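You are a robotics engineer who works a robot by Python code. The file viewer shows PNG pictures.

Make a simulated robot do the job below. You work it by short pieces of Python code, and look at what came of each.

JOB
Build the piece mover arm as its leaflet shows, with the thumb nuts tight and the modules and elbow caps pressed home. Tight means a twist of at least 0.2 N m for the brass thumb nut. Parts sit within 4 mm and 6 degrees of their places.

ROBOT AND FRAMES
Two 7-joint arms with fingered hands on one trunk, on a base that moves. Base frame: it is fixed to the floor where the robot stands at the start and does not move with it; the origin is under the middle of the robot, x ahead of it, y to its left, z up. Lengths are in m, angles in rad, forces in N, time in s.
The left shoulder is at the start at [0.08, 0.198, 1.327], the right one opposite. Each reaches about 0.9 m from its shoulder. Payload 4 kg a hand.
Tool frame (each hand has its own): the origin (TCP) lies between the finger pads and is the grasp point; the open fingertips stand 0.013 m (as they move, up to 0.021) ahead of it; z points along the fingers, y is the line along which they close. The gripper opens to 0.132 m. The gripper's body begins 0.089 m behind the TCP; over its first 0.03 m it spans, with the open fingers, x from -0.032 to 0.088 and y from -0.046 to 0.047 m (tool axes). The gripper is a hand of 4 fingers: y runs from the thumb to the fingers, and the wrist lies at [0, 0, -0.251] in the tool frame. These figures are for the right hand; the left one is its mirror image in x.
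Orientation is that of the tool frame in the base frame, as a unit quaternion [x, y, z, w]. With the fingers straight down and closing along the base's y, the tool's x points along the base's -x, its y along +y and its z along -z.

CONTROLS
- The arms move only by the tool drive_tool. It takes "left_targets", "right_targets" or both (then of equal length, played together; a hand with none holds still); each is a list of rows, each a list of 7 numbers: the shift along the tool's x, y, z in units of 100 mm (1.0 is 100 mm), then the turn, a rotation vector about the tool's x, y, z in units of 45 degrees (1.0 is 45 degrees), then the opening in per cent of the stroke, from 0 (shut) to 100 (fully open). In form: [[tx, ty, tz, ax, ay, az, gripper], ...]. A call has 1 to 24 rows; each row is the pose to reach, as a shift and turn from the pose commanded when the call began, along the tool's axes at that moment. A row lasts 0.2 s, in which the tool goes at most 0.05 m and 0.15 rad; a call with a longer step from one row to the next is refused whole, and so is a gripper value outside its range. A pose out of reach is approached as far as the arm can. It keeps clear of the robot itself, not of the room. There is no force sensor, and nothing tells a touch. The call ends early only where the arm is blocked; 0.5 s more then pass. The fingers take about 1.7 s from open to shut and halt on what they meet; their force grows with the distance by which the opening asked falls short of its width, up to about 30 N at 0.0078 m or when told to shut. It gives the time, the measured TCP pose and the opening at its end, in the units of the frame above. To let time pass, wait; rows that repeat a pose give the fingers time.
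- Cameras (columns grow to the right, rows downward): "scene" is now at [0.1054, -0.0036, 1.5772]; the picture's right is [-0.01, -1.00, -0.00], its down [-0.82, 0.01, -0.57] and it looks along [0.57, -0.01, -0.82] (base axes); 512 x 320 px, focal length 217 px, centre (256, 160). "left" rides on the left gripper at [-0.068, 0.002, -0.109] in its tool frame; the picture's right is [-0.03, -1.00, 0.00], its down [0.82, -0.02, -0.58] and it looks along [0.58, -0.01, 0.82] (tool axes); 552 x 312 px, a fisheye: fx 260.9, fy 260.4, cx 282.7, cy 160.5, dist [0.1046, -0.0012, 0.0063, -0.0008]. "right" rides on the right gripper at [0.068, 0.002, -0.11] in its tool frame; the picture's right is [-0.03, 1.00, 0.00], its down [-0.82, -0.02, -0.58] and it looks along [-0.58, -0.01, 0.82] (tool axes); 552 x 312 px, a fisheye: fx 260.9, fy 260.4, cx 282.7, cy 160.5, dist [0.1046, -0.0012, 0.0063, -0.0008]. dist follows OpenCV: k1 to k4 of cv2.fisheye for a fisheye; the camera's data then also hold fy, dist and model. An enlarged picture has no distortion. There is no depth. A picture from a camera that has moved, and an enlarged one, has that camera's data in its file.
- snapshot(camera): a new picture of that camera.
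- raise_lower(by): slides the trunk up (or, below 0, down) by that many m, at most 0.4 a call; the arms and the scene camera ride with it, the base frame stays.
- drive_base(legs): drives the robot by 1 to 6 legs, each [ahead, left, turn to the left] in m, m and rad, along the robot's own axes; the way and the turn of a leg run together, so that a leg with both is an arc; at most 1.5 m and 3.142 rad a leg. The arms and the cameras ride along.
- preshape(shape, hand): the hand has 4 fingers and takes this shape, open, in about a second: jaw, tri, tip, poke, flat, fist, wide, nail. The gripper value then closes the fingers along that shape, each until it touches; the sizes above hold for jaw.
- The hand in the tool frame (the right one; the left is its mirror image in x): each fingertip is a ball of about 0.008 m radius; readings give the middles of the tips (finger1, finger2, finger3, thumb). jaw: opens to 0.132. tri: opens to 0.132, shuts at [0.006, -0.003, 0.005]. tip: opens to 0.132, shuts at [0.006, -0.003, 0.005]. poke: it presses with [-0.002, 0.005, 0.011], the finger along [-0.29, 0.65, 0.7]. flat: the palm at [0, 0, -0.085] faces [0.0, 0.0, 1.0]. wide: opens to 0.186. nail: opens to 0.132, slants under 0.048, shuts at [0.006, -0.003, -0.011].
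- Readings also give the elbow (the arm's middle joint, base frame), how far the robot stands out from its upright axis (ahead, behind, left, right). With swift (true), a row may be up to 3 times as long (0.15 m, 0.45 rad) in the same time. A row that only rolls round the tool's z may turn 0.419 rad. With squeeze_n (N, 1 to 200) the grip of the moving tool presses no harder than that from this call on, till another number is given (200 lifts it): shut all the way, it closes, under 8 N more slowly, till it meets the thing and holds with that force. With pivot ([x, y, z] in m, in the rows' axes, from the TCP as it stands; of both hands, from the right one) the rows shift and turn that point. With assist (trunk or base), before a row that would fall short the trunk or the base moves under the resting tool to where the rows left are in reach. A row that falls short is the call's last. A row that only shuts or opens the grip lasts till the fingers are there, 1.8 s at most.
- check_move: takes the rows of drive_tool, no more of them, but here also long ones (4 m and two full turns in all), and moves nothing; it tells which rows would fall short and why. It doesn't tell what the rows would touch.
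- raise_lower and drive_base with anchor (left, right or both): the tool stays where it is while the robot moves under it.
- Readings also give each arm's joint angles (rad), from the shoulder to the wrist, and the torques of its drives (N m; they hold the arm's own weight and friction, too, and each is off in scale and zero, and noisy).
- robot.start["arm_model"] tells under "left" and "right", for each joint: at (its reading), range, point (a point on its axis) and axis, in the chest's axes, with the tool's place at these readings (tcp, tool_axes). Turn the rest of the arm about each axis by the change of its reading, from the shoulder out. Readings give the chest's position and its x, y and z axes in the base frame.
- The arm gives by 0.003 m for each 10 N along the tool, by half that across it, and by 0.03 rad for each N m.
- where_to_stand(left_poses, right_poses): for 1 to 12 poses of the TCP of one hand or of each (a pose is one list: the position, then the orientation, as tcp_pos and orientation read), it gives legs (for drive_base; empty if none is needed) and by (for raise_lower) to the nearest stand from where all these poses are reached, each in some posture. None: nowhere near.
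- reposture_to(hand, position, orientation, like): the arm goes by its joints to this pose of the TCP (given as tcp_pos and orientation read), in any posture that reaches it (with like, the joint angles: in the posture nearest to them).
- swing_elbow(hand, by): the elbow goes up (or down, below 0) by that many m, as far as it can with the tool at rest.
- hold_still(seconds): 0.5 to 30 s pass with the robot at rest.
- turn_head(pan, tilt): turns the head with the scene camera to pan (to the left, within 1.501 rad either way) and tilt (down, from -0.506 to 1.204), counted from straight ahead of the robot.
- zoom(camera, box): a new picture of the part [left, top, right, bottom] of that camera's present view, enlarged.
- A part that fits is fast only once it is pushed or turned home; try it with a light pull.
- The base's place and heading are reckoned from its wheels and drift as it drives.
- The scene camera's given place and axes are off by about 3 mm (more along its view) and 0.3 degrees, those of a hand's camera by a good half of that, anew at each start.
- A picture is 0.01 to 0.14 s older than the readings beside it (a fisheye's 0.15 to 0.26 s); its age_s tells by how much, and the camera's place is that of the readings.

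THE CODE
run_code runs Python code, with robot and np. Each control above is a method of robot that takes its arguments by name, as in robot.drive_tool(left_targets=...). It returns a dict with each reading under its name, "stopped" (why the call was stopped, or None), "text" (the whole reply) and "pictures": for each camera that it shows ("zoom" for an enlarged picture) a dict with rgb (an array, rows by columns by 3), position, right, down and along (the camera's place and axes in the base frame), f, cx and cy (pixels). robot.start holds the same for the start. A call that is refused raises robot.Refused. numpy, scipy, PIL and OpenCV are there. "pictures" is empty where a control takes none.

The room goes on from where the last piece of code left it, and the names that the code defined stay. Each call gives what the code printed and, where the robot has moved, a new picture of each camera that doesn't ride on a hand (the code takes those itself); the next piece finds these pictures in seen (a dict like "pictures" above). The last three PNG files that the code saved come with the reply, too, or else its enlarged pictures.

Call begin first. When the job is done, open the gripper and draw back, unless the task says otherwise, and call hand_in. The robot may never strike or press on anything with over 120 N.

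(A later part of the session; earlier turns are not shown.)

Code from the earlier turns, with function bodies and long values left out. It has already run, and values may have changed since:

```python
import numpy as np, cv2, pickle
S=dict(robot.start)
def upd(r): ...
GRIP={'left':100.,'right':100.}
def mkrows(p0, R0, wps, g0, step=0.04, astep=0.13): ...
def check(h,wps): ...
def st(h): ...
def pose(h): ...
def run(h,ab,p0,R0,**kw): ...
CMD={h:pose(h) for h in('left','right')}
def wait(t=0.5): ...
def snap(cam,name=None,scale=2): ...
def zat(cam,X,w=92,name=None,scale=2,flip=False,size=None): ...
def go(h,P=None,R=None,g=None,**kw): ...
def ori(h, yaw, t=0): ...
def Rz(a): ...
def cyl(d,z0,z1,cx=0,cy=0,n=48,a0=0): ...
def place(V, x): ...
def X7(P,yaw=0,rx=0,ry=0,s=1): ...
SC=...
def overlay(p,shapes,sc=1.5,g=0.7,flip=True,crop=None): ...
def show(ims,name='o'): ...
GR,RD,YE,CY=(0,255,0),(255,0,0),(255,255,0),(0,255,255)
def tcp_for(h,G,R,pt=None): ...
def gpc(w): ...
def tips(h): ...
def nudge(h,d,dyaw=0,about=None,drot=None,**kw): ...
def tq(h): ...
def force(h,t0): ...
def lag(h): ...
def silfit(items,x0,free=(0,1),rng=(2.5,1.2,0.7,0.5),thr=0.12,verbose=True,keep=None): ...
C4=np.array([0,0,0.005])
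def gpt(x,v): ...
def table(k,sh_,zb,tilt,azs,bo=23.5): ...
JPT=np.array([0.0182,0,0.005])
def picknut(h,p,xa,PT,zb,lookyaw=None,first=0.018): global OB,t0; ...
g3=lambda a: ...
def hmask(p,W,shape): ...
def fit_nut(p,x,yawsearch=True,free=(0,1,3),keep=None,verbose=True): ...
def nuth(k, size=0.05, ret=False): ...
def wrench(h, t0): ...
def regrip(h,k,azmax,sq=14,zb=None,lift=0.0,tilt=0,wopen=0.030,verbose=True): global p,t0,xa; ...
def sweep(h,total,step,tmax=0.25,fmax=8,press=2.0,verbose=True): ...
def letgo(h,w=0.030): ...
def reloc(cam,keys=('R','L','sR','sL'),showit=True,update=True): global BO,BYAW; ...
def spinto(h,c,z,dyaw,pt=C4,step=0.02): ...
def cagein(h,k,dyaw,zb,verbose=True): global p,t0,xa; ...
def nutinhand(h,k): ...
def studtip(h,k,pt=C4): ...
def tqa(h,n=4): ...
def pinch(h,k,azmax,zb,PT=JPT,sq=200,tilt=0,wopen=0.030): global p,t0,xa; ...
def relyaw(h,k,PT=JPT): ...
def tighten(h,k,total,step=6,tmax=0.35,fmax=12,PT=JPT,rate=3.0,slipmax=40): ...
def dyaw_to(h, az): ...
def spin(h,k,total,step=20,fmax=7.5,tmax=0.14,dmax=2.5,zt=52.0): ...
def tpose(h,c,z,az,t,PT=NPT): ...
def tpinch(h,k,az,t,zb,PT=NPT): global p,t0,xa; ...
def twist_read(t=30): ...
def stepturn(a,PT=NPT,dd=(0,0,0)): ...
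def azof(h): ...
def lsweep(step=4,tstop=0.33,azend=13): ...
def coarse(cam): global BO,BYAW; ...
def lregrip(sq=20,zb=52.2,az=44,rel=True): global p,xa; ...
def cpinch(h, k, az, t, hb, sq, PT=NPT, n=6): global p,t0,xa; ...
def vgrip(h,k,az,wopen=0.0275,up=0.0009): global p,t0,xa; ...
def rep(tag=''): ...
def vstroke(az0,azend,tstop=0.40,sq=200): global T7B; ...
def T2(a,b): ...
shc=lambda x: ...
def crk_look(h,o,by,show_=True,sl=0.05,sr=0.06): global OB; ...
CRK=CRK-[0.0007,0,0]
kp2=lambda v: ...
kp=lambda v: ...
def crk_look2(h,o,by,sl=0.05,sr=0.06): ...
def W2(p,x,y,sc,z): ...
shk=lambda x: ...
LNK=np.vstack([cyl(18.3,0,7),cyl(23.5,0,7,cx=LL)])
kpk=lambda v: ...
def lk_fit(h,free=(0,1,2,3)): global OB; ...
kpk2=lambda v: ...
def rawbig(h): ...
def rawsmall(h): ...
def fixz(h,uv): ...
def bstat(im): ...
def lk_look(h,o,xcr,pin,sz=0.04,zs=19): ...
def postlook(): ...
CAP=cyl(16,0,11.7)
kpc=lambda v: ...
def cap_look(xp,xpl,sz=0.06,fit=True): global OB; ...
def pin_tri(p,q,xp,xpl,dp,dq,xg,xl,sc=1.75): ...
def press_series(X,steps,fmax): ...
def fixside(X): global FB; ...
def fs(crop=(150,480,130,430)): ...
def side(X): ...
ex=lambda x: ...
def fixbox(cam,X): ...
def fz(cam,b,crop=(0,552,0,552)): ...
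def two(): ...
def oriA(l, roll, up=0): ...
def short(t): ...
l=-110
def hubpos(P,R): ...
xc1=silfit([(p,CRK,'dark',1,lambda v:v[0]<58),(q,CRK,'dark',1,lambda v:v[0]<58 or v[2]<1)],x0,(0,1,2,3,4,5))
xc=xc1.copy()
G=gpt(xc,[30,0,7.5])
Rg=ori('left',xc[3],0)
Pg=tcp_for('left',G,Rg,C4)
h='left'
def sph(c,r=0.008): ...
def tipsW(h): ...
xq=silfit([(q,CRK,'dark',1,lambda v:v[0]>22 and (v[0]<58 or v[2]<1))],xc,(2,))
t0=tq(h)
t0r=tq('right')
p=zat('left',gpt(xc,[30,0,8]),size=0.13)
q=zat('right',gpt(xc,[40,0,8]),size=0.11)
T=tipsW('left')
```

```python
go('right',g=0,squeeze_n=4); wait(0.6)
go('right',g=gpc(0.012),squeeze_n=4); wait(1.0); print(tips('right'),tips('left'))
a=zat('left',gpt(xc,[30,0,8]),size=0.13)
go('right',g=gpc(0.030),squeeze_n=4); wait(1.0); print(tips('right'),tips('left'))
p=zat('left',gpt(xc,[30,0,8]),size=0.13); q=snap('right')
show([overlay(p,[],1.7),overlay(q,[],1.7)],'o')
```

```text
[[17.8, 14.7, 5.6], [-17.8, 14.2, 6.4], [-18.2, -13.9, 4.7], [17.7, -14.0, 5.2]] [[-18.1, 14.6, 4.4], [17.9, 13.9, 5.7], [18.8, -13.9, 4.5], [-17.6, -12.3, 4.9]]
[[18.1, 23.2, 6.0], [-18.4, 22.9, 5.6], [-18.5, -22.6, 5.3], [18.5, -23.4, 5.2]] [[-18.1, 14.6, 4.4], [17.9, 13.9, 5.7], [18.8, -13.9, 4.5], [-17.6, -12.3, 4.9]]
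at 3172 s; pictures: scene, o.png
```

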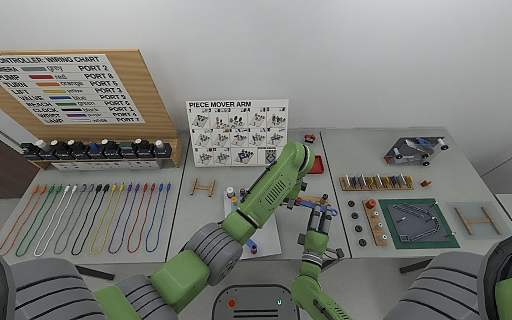

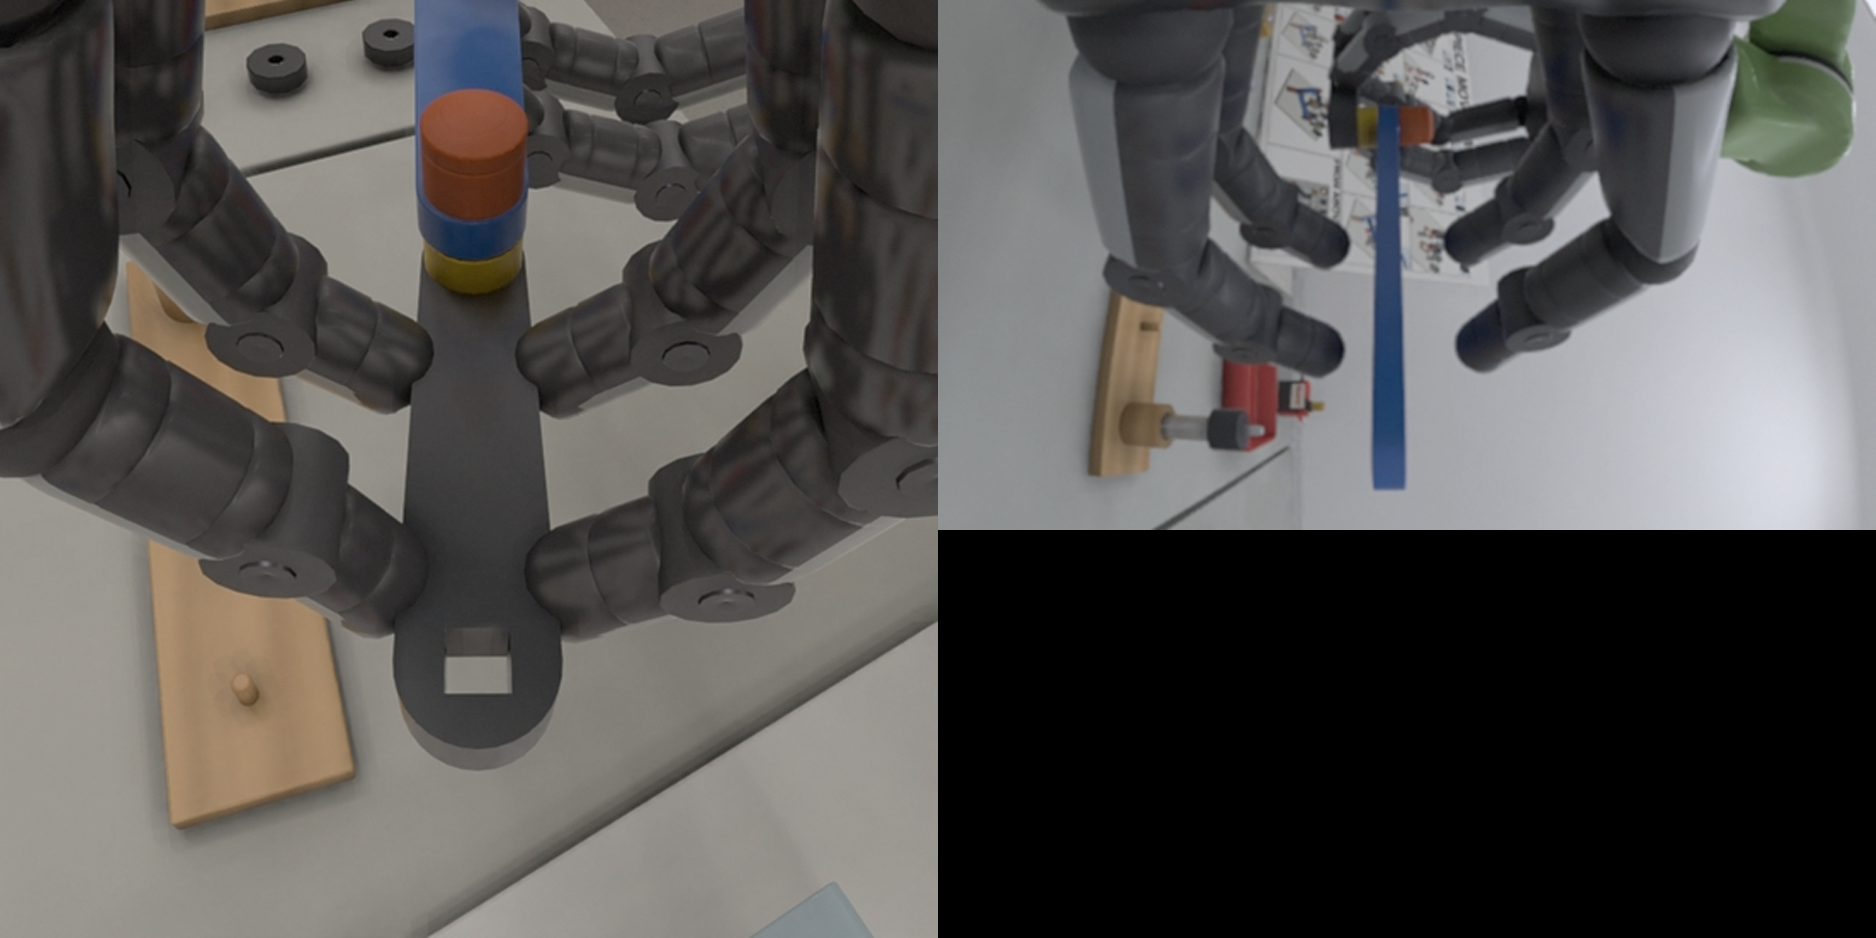

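```python
P,R=CMD['right']; 
go('right',P-0.045*R.apply([0,0,1]),R,step=0.01)
PD=np.array([0.40,-0.25,0.98])
wps=[(PD,R),(PD,oriA(l,45,0)),(PD,ori('right',68,25))]
print(short(check('right',wps)))
for w in wps: go('right',*w,step=0.02,astep=0.1)
wait(); st('right'); print(S['left_elbow'],S['right_elbow'],tips('left'))
p=snap('left'); q=snap('right')
show([overlay(p,[],1.7),overlay(q,[],1.7)],'o')
```

```text
row 3 (row 3: the arm would meet the robot's body; short by 0.0 m and 0.785 rad; no clear postu
["right hand out of reach, approached as far as the arm can: row 2 (row 2: the arm would meet the robot's body; short by 0.0 m and 0.087 rad)"]
right t=3177.9 [ 0.4009 -0.2494  0.9806] z [ 0.6195 -0.1768 -0.7648] yaw 68.0 w 0.0297 q [ 0.093 -0.977  0.396  2.4    2.635  1.332 -0.096]
[0.4341, 0.0561, 1.1432] [0.16, -0.2636, 1.1324] [[-18.1, 14.6, 4.4], [17.9, 13.9, 5.7], [18.8, -13.9, 4.5], [-18.7, -13.1, 5.5]]
at 3178 s; pictures: scene, o.png
```

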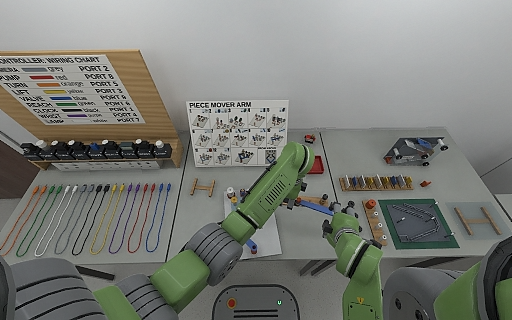

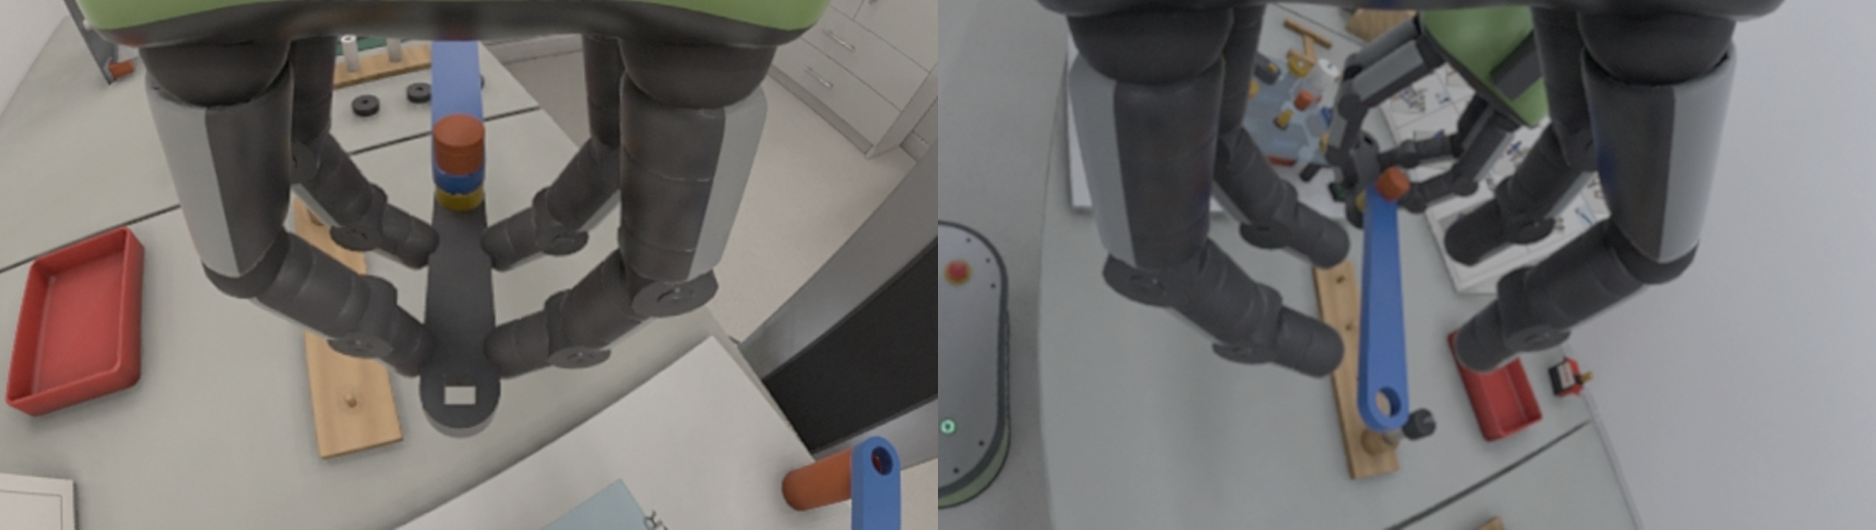

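```python
CMD['right']=pose('right')
r=upd(robot.swing_elbow(hand='right',by=0.08)); print(r['text'][:200]); CMD['right']=pose('right'); st('right'); print(S['right_elbow'])
xg=xc.copy(); pin=gpt(xc,[70,0,19.5+4]); print(pin)
def fork(a,t,yo=0,r=0.112,dz=-0.006):
    d=np.array([np.cos(np.radians(a)),np.sin(np.radians(a)),0]); R=ori('right',a+180+yo,t)
    return tcp_for('right',pin+r*d+[0,0,dz],R,JPT),R
for t in (0,10,20,30):
    P0,R0=fork(-112,t)
    wps=[(P0+[0,0,0.06],R0)]+[fork(a,t) for a in (-112,-130,-150,-170,-185,-197)]
    print(t,short(check('right',wps)))
```

```text
time: 3178.4
left_tcp_pos: [0.6973, -0.1007, 0.9074]
left_orientation: [-0.628, 0.778, -0.005, -0.01]
left_grip_width: 0.0119
left_shape: jaw
left_fingertips: [[-0.0181, 0.0146, 0.0044], [0.0179, 0.01
right t=3178.4 [ 0.4008 -0.2496  0.9806] z [ 0.6195 -0.1768 -0.7648] yaw 68.0 w 0.0297 q [ 0.093 -0.977  0.396  2.4    2.635  1.332 -0.096]
[0.16, -0.2636, 1.1324]
[ 0.4832 -0.1567  0.9182]
0 OK
10 row 1, 2, 3, 4 (row 1: the arm would meet the robot's body; short by 0.047 m and 0.698 rad; ano
20 row 1, 2, 3, 4, 5 (row 1: the arm would meet the robot's body; short by 0.047 m and 0.75 rad; a
30 row 1, 2, 3, 4, 5 (row 1: the arm would meet the robot's body; short by 0.046 m and 0.838 rad;
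at 3178 s; pictures: scene
```

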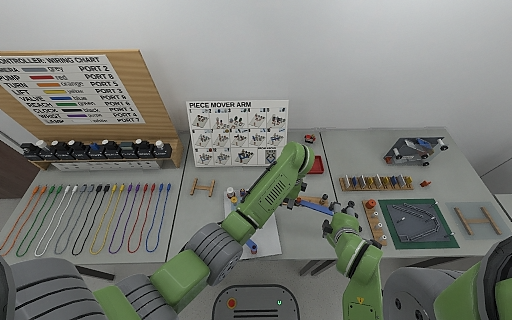

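```python
print(r['stopped'], r['text'][-400:])
P0,R0=fork(-112,0); P1=P0+[-0.0,-0.03,0.06]
print(short(check('right',[(P1,R0)])))
if short(check('right',[(P1,R0)]))=='OK':
    go('right',P1,R0,g=gpc(0.036),step=0.01,astep=0.08); wait(); st('right'); print(S['right_elbow'])
    r=upd(robot.swing_elbow(hand='right',by=0.08)); print(r['stopped']); wait(); st('right'); print(S['right_elbow'],lag('right'))
for t in (0,10,20,30):
    Pq,Rq=fork(-112,t)
    wps=[(Pq+[0,0,0.06],Rq)]+[fork(a,t) for a in (-112,-130,-150,-170,-185,-197)]
    print(t,short(check('right',wps)))
```

```text
None ]
right_elbow: [0.16, -0.2636, 1.1324]
right hand out of reach, approached as far as the arm can: row 1
trunk travel left (down, up): [-0.794, 0.046]
robot x, y, heading: [0.2451, -0.064, 0.193]
stands out: [0.501, 0.275, 0.292, 0.321]
chest position: [0.2457, -0.0662, 1.3866]
chest axes: [[0.9815, 0.1915, -0.0009], [-0.1915, 0.9815, 0.0009], [0.0011, -0.0007, 1.0]]
head pan, tilt: [-0.016, 0.958]
row 1 (row 1: the arm would meet the robot's body; short by 0.053 m and 0.698 rad; another post
0 OK
10 row 1, 2, 3, 4 (row 1: the arm would meet the robot's body; short by 0.047 m and 0.698 rad; ano
20 row 1, 2, 3, 4, 5 (row 1: the arm would meet the robot's body; short by 0.047 m and 0.75 rad; a
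30 row 1, 2, 3, 4, 5 (row 1: the arm would meet the robot's body; short by 0.046 m and 0.838 rad;
at 3178 s; pictures: scene
```

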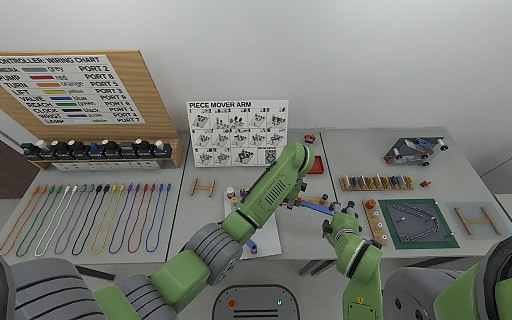

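```python
P,R=pose('right')
for name,wp in [('out',[(P+[0.05,0,0.0],R)]),('out+right',[(P+[0.04,-0.04,0.0],R)]),('up',[(P+[0,0,0.03],R)]),('vert',[(P0+[0,0,0.06],R0)]),('out,vert',[(P+[0.05,0,0.0],R),(P0+[0.02,0,0.06],R0)]),('out,vert2',[(P+[0.07,0,0.0],R),(P+[0.07,-0.02,0.0],R0)])]:
    print(name,short(check('right',wp)))
print(P0,tips('left'),lag('left'))
```

```text
out OK
out+right row 1 (row 1: the arm would meet the robot's body; short by 0.057 m and 0.0 rad; the last pose 
up OK
vert OK
out,vert OK
out,vert2 OK
[ 0.4481 -0.2437  0.9172] [[-18.1, 14.6, 4.4], [17.9, 13.9, 5.7], [18.8, -13.9, 4.5], [-18.7, -13.1, 5.5]] [-1.5028  0.6592  2.8044]
at 3178 s; pictures: scene
```

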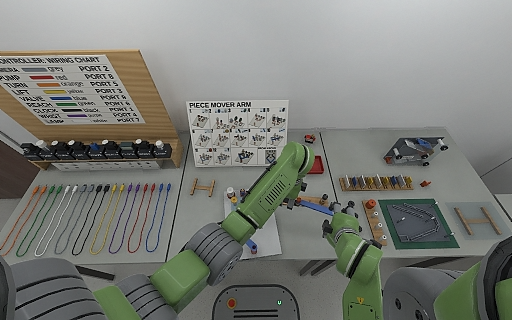

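```python
go('right',P0+[0,0,0.06],R0,g=gpc(0.036),step=0.01,astep=0.08); wait(); st('right'); print(S['right_elbow'])
r=upd(robot.swing_elbow(hand='right',by=0.08)); print(r['stopped']); wait(); st('right'); print(S['right_elbow'],lag('right'))
for t in (0,10,20,30):
    Pq,Rq=fork(-112,t)
    wps=[(Pq+[0,0,0.06],Rq)]+[fork(a,t) for a in (-112,-130,-150,-170,-185,-197)]
    print(t,short(check('right',wps)))
p=snap('left'); q=snap('right')
show([overlay(p,[],1.7),overlay(q,[],1.7)],'o')
```

```text
right t=3181.6 [ 0.4484 -0.2441  0.9759] z [ 0.001  -0.0018 -1.    ] yaw 68.6 w 0.0354 q [ 0.157 -0.593  1.103  1.522  1.951  2.745 -0.972]
[0.3789, -0.2411, 1.1253]
None
right t=3182.8 [ 0.4482 -0.2441  0.9761] z [-0.001   0.0018 -1.    ] yaw 68.2 w 0.0354 q [ 0.157 -0.6    1.108  1.506  1.99   2.702 -0.927]
[0.3796, -0.2411, 1.1276] [ 0.1221 -0.403  -1.096 ]
0 OK
10 OK
20 row 5, 6, 7 (row 5: the arm would meet the robot's body; short by 0.034 m and 0.349 rad; anothe
30 row 4, 5, 6, 7 (row 4: joint 3, 4, 5 at its end; short by 0.022 m and 0.227 rad; another postur
at 3183 s; pictures: scene, o.png
```

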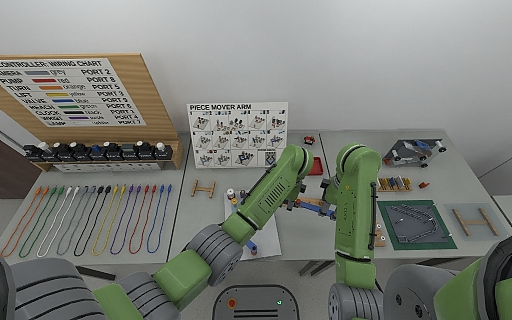

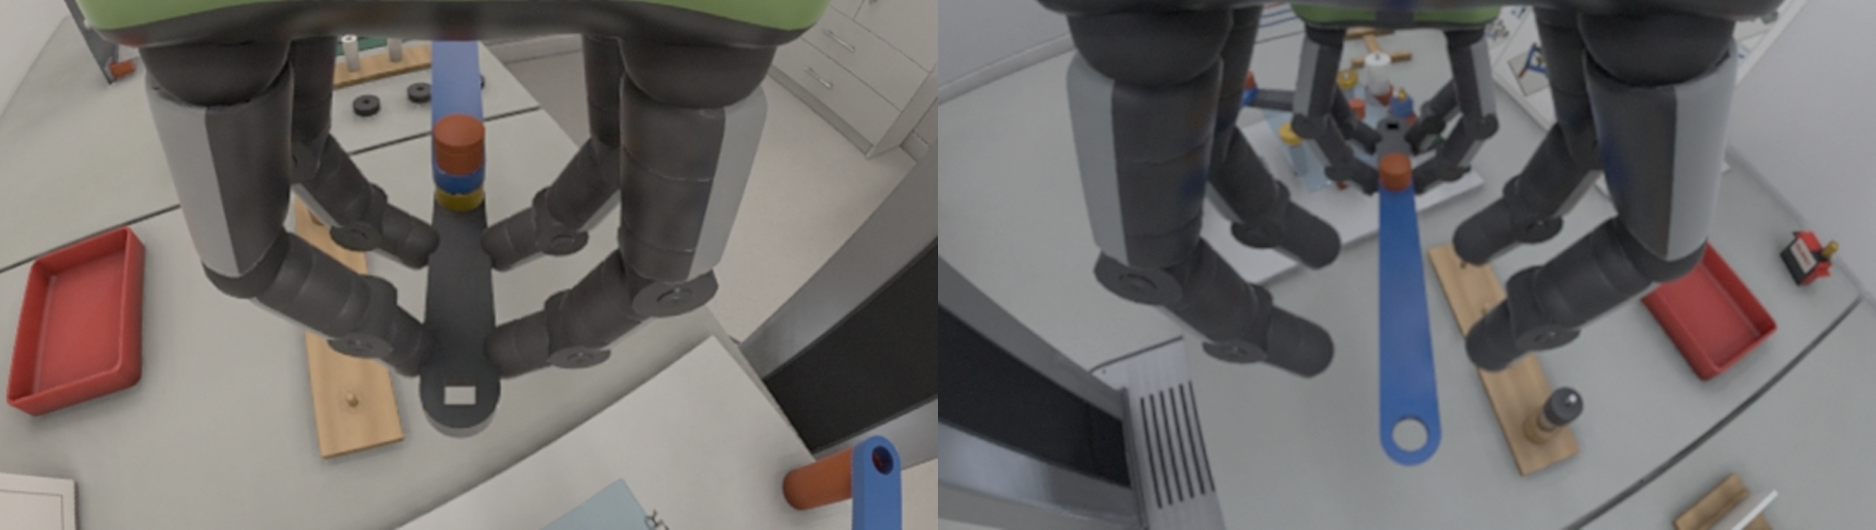

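```python
xl=X7(gpt(xc,[70,0,19.5]),-110); q=zat('right',gpt(xl,[70,0,4]),size=0.16)
xl=silfit([(q,LNK,'blue')],xl,(0,1,3),rng=(5,2.5,1.2,0.7,0.5),keep=lambda v:v[0]>15)
xl2=silfit([(q,LNK,'blue')],xl,(0,1,2,3),keep=lambda v:v[0]>15)
a=xl[3]; pin=gpt(xl,[0,0,4]); print(pin)
Pq,Rq=fork(a,10,r=0.118,dz=-0.006)
go('right',Pq+[0,0,0.03],Rq,step=0.01,astep=0.08); go('right',Pq,Rq,step=0.005); wait(); st('right'); print(tipsW('right').round(4))
p=snap('left'); q=snap('right')
show([overlay(p,[],1.7),overlay(q,[],1.7)],'o')
```

```text
fit [ 485.1 -157.1  914.2] ang [-111.    0.    0.] s 1.000 d [ 2.  -0.3  0. ] n 173/308 med 0.07
fit [ 485.6 -156.6  910.4] ang [-110.9    0.     0. ] s 1.000 d [ 0.4  0.5 -3.8] n 302/308 med 0.03
[ 0.4851 -0.1571  0.9182]
right t=3185.7 [ 0.4497 -0.2513  0.919 ] z [ 0.0573  0.1595 -0.9855] yaw 69.2 w 0.0354 q [ 0.316 -0.497  0.824  1.571  2.402  2.414 -0.817]
[[ 0.42   -0.2575  0.9101]
 [ 0.4326 -0.2244  0.9158]
 [ 0.4803 -0.2428  0.9169]
 [ 0.4677 -0.2763  0.9113]]
at 3186 s; pictures: scene, o.png
```

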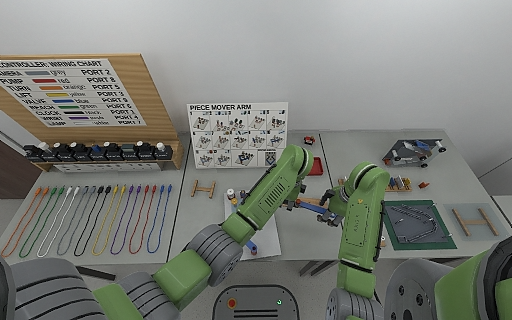

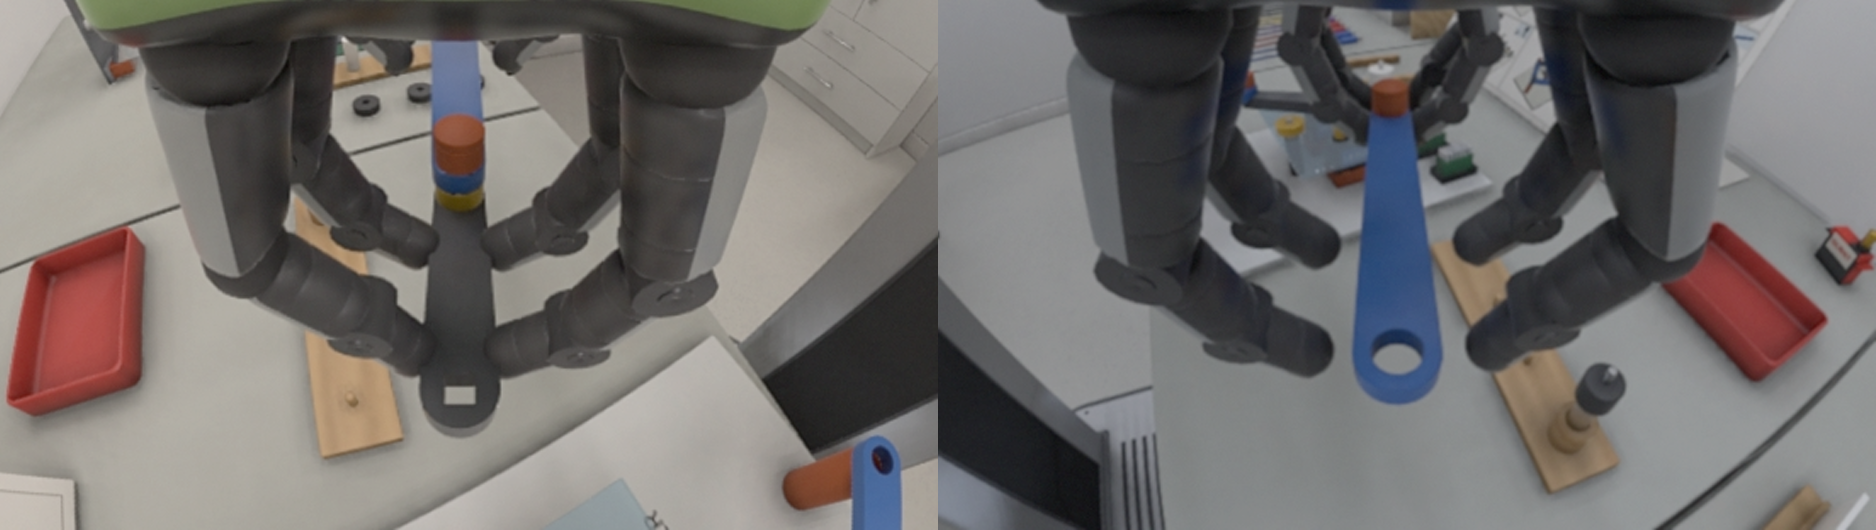

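```python
def arc(a0,a1,da=2.5):
    n=int(np.ceil(abs(a1-a0)/da)); wps=[fork(x,10,r=0.118,dz=-0.006)+(GRIP['right'],) for x in np.linspace(a0,a1,n+1)[1:]]
    p0,R0=CMD['right']; return run('right',mkrows(p0,R0,wps,GRIP['right'],0.04,0.13),p0,R0)
t0=tq('left'); arc(a,-156); wait(); st('right'); print(force('left',t0).round(1),tips('left'))
p=snap('left'); q=snap('right')
show([overlay(p,[],1.7),overlay(q,[],1.7)],'o')
```

```text
right t=3190.3 [ 0.3919 -0.1981  0.9188] z [ 0.1518  0.074  -0.9856] yaw 24.5 w 0.0354 q [ 0.101 -0.682  0.593  2.019  2.436  2.231  0.271]
[ 0.  -0.1 -0.3] [[-18.1, 14.6, 4.4], [17.9, 13.9, 5.7], [17.7, -12.6, 4.1], [-18.7, -13.1, 5.5]]
at 3190 s; pictures: scene, o.png
```

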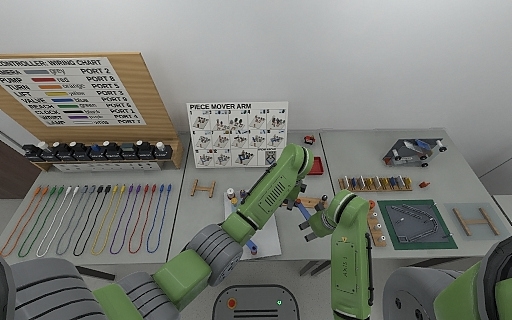

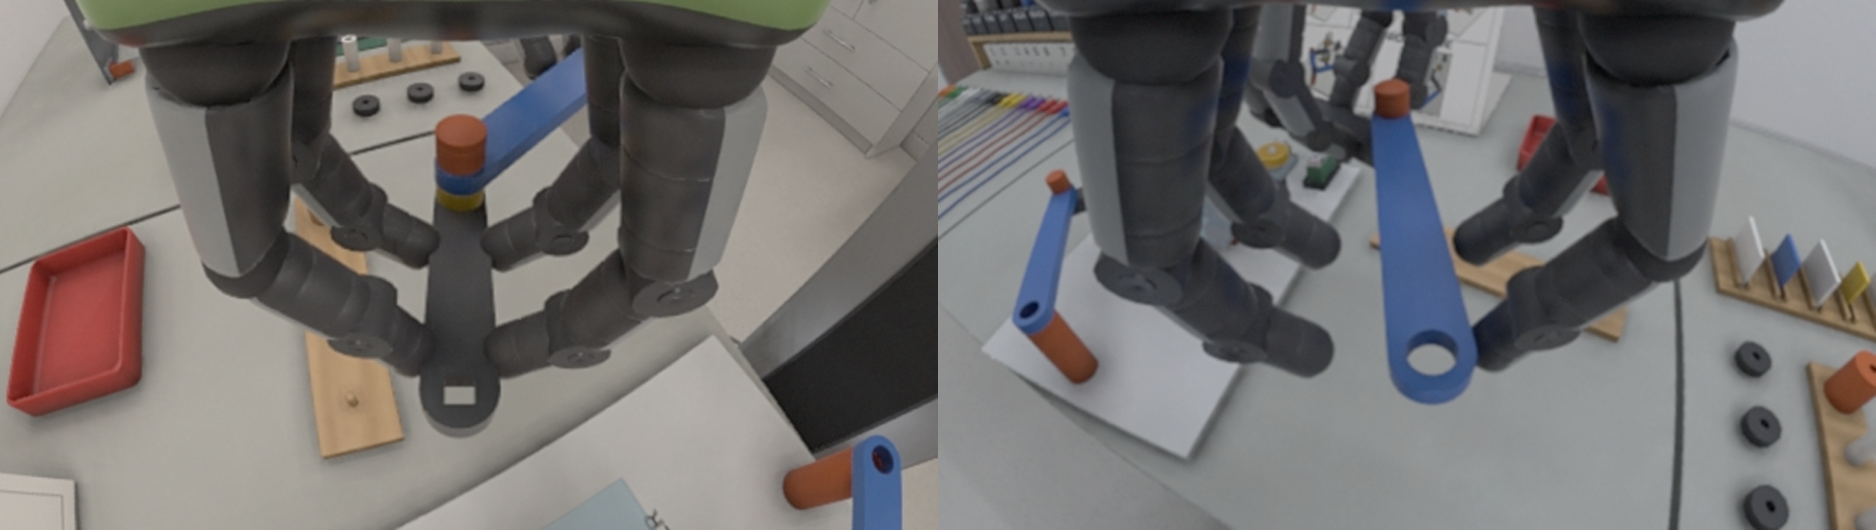

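```python
print(short(check('right',[fork(x,10,r=0.118) for x in (-170,-185,-195,-203)])))
arc(-156,-190); wait(); st('right'); print(force('left',t0).round(1),tips('left'))
xl=X7(xl[:3],-186); q=zat('right',gpt(xl,[70,0,4]),size=0.16)
xl2=silfit([(q,LNK,'blue')],xl,(0,1,2,3),rng=(5,2.5,1.2,0.7,0.5),keep=lambda v:v[0]>15)
p=snap('left')
show([overlay(p,[],1.7),overlay(q,shk(xl2),1.7)],'o')
```

```text
OK
right t=3194.0 [ 0.3836 -0.1399  0.9196] z [ 0.1668 -0.03   -0.9855] yaw -9.3 w 0.0354 q [-0.305 -0.628  0.497  2.084  2.244  2.262  1.199]
[-0.   0.1 -0. ] [[-18.1, 14.6, 4.4], [17.9, 13.9, 5.7], [17.7, -12.6, 4.1], [-18.7, -13.1, 5.5]]
fit [ 484.7 -157.5  907.9] ang [-186.4    0.     0. ] s 1.000 d [-0.5 -0.4 -6.3] n 177/264 med 0.09
at 3194 s; pictures: scene, o.png
```

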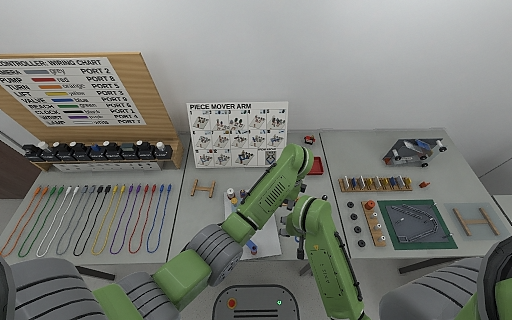

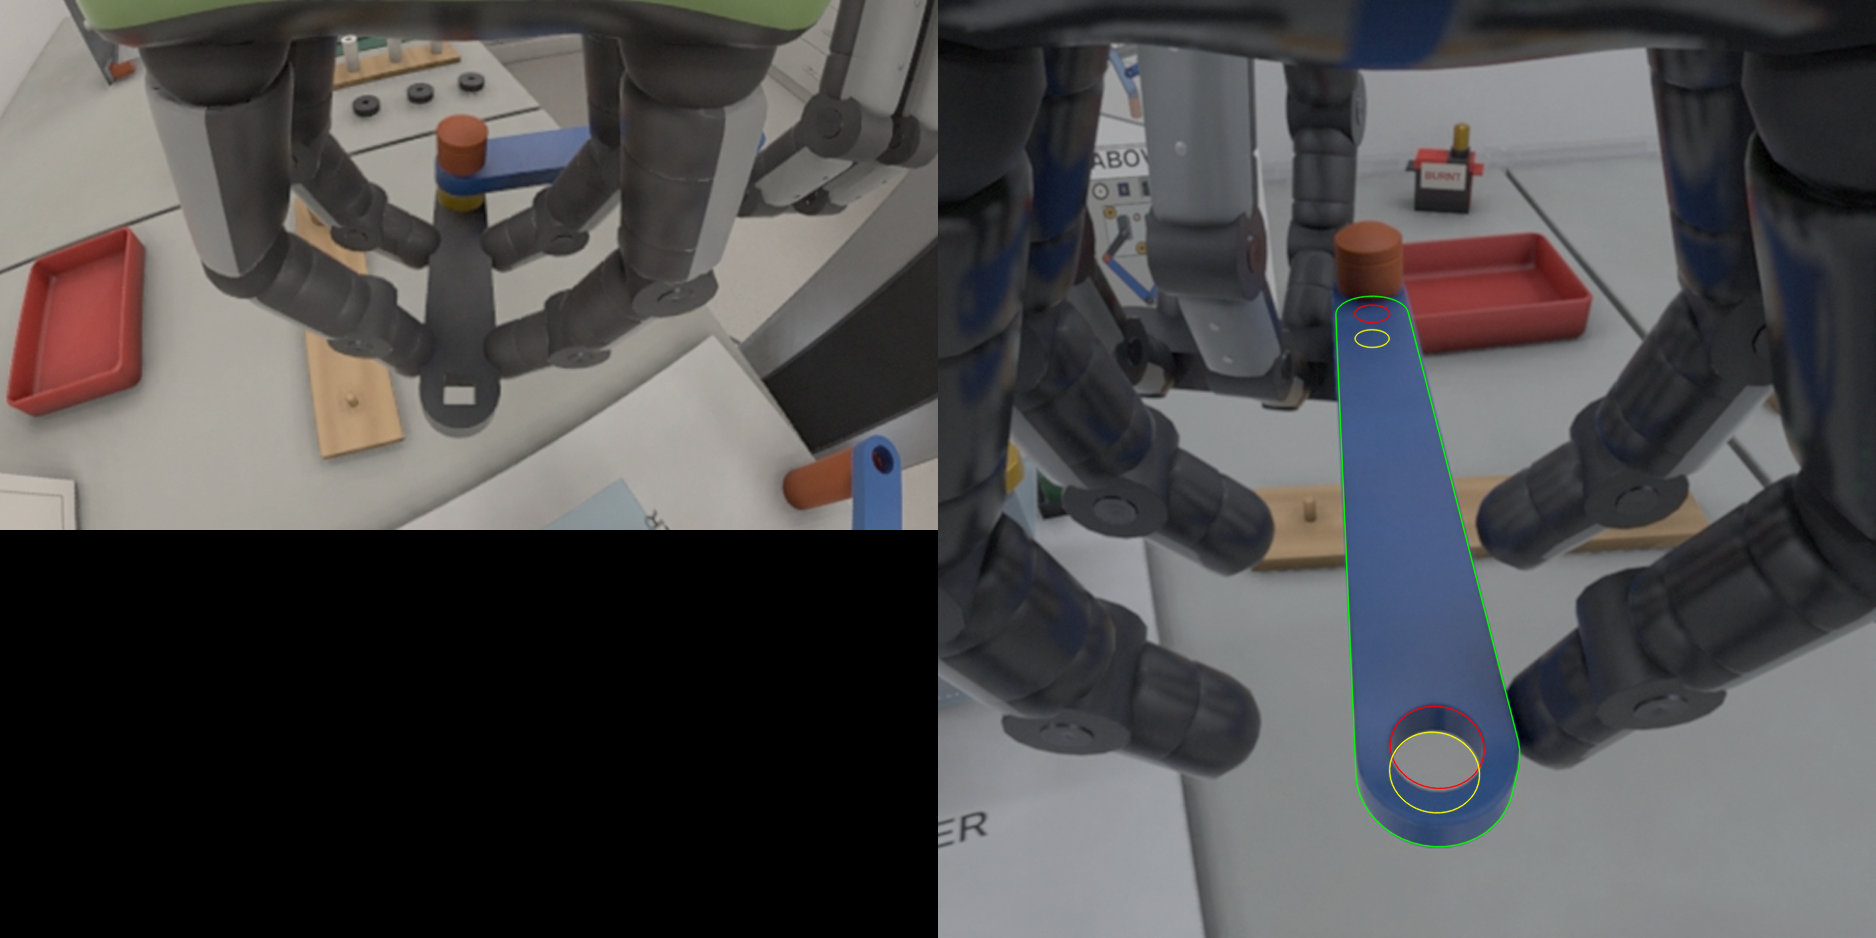

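```python
arc(-190,-199,1.5); wait()
xg=xc.copy(); p=zat('left',gpt(xc,[30,0,8]),size=0.13)
kpc=lambda v:(v[0]<3 and v[2]>6 and abs(v[1])>8) or 24<v[0]<36 or 55<v[0]<60
xg=silfit([(p,CRK,'dark',1,kpc)],xc,(0,1,3))
xl=X7(xl2[:3],-195.5); q=zat('right',gpt(xl,[70,0,4]),size=0.16)
xl2=silfit([(q,LNK,'blue')],xl,(0,1,2,3),rng=(5,2.5,1.2,0.7,0.5),keep=lambda v:v[0]>15)
print('rel',xl2[3]-xg[3],force('left',t0).round(1))
show([overlay(p,shc(xg)[:3],1.7),overlay(q,shk(xl2),1.7)],'o')
```

```text
fit [510.  -92.  892.8] ang [-112.6   -1.3    1. ] s 1.000 d [-0.3  0.9  0. ] n 33/62 med 0.16
fit [ 484.9 -157.9  906.7] ang [-195.5    0.     0. ] s 1.000 d [ 0.3 -0.4 -1.1] n 171/264 med 0.10
rel -82.82607600991858 [-0.1  0.   0.2]
at 3196 s; pictures: scene, o.png
```

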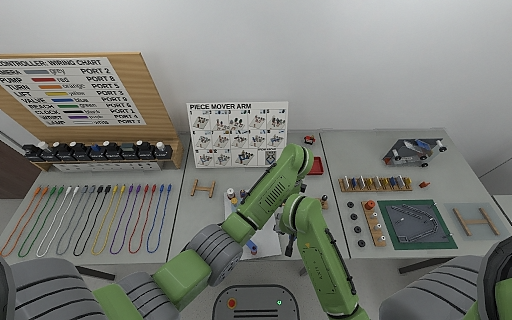

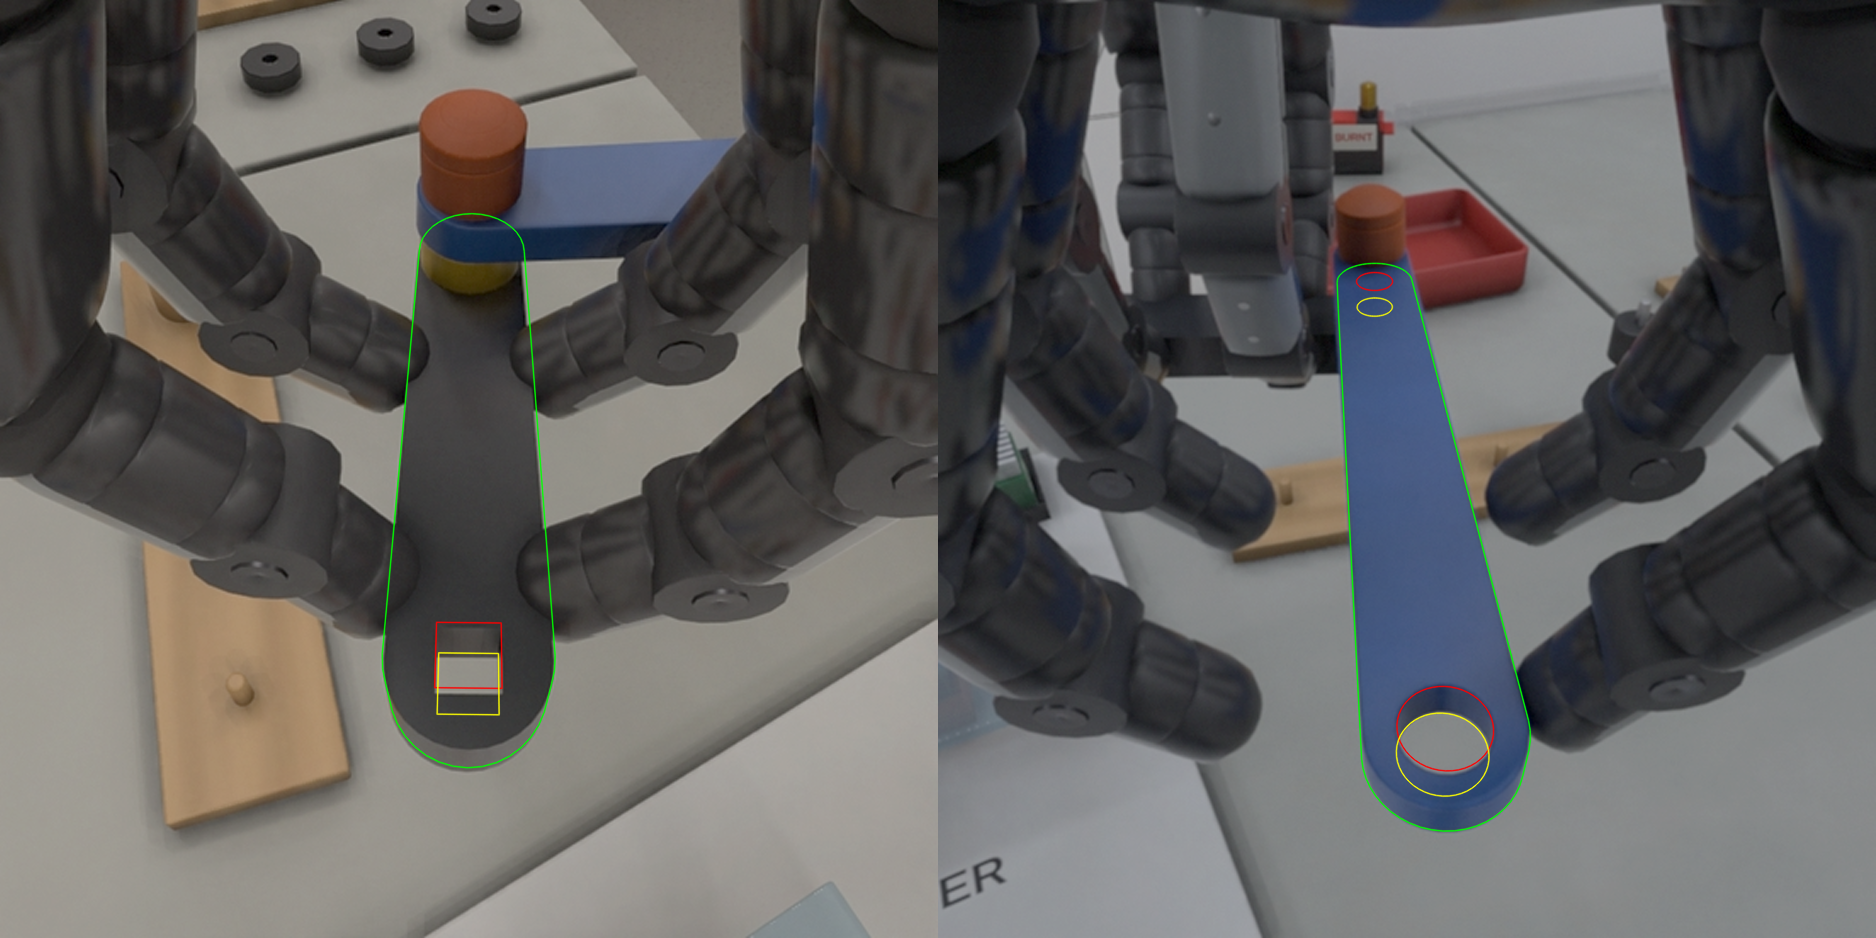

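```python
arc(-199,-201.3,0.8); wait()
arc(-201.3,-198,1.6); wait()
xl=X7(xl2[:3],-197.7); q=zat('right',gpt(xl,[70,0,4]),size=0.16)
xl2=silfit([(q,LNK,'blue')],xl,(0,1,2,3),rng=(5,2.5,1.2,0.7,0.5),keep=lambda v:v[0]>15)
xl3=silfit([(q,LNK,'blue')],xl2,(0,1,2,3,4,5),keep=lambda v:v[0]>10)
print('rel',xl2[3]-xg[3])
P,R=CMD['right']; go('right',P+[-0.004,0.001,0.035],R,step=0.006); wait()
p=zat('left',gpt(xc,[30,0,8]),size=0.13); q2=zat('right',gpt(xl,[70,0,4]),size=0.16)
xl4=silfit([(q,LNK,'blue'),(q2,LNK,'blue')],xl3,(0,1,2,3,4,5),keep=lambda v:v[0]>10)
show([overlay(p,shc(xg)[:3],1.7),overlay(q2,shk(xl4),1.7)],'o')
```

```text
fit [ 485.1 -157.   906.7] ang [-197.    0.    0.] s 1.000 d [ 0.2  0.9 -0. ] n 192/269 med 0.10
fit [ 485.8 -156.9  913.2] ang [-196.8   -3.1   -2.8] s 1.000 d [0.7 0.1 6.5] n 238/289 med 0.03
rel -84.3732032007874
fit [ 487.7 -157.6  904.8] ang [-196.5   17.5   -7.5] s 1.000 d [ 1.9 -0.7 -8.4] n 241/575 med 0.04
at 3201 s; pictures: scene, o.png
```

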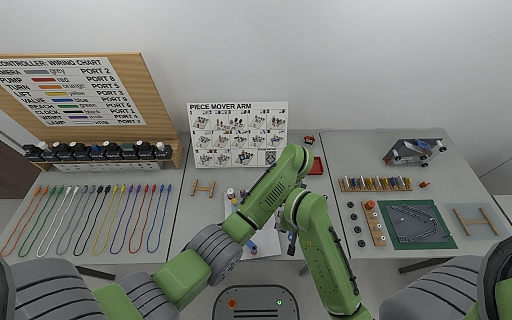

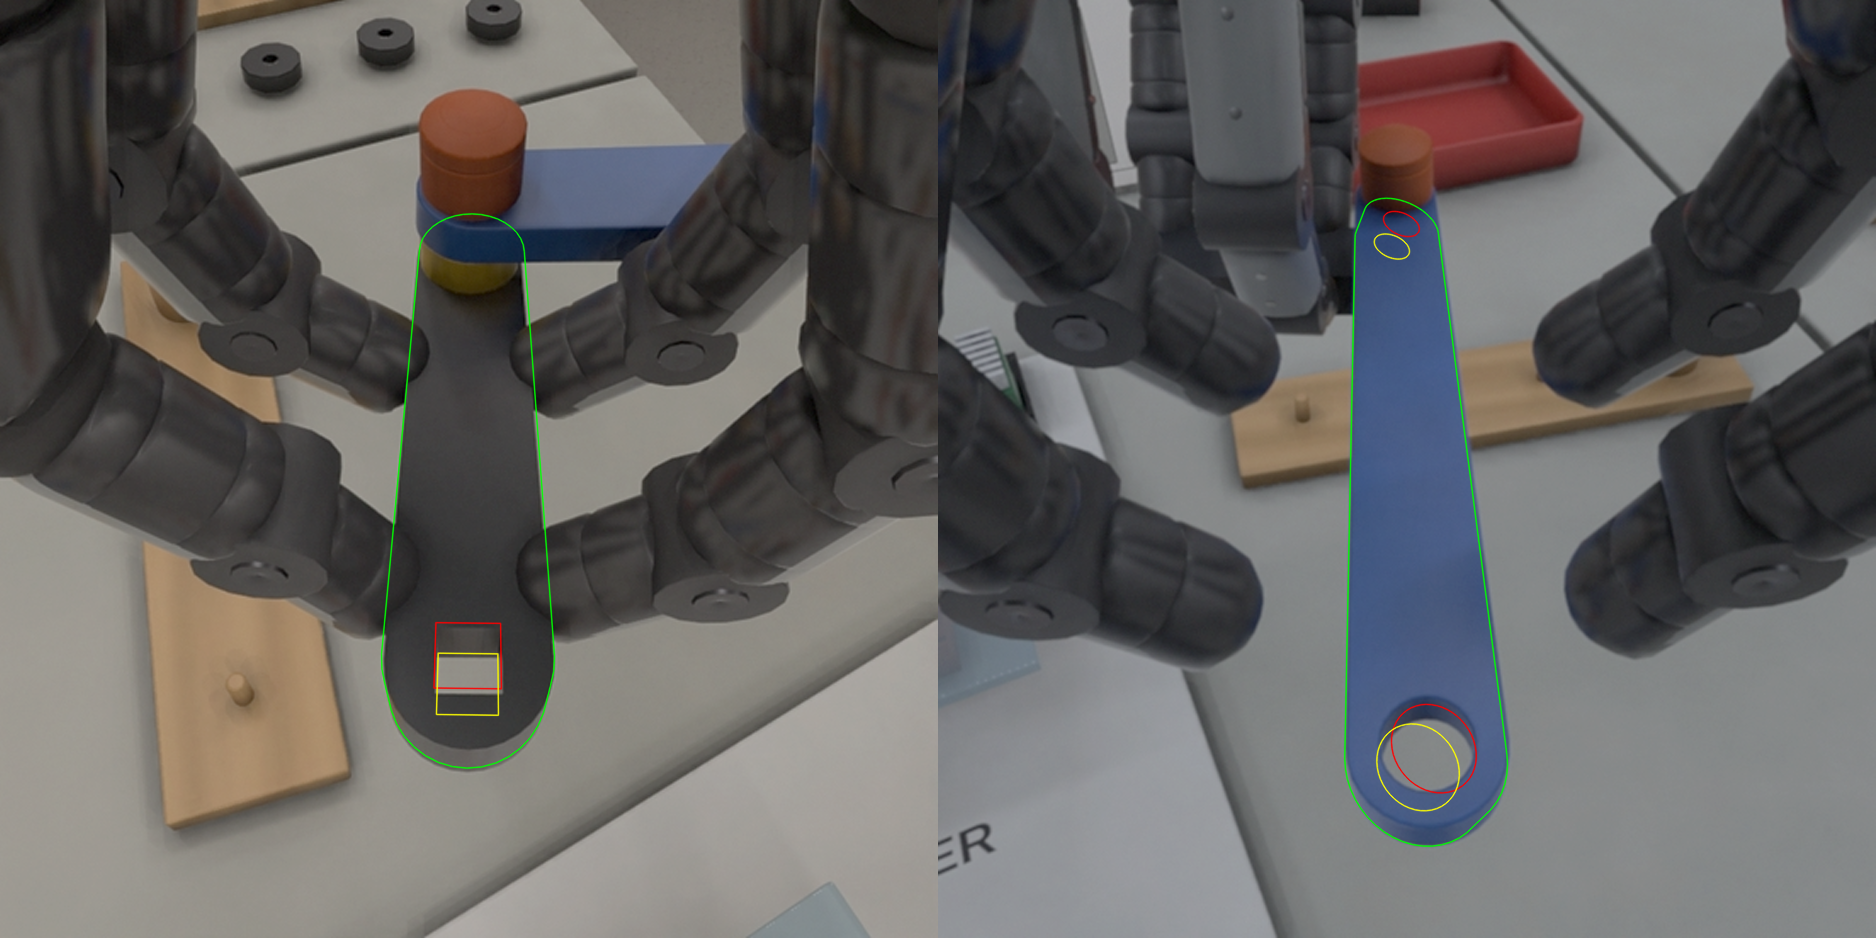

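```python
Pv=np.array([0.46,-0.26,0.925]); Rv=ori('right',72,8)
wps=[(np.array([0.39,-0.17,0.975]),ori('right',10,8)),(np.array([0.44,-0.26,0.975]),ori('right',60,8)),(Pv,Rv)]
c=short(check('right',wps)); print(c)
if c=='OK':
    for w in wps: go('right',*w,g=100,step=0.025)
wait(); st('right')
p=zat('left',gpt(xc,[30,0,8]),size=0.13); q=zat('right',gpt(xc,[60,0,15]),size=0.07)
CAPC=CAP+[0.07,0,0.028]; COLC=cyl(16,12,20,cx=70)
show([overlay(p,shc(xg)[:3]+[(place(CAPC,xg),CY),(place(COLC,xg),YE)],1.7),overlay(q,shc(xg)[:1]+[(place(CAPC,xg),CY),(place(COLC,xg),YE)],1.7)],'o')
print(list(SC))
```

```text
OK
STOPPED: stopped in row 5 (right hand): the arm was blocked (arm near the robot's body); the commanded pose is now the measured one
right t=3206.7 [ 0.4591 -0.2614  0.9237] z [ 0.0385  0.1314 -0.9906] yaw 72.0 w 0.1308 q [ 0.305 -0.511  0.958  1.466  2.33   2.463 -0.899]
['orange', 'blue', 'green', 'dark', 'bright', 'gold', 'dark2', 'gold2']
at 3207 s; pictures: scene, o.png
```

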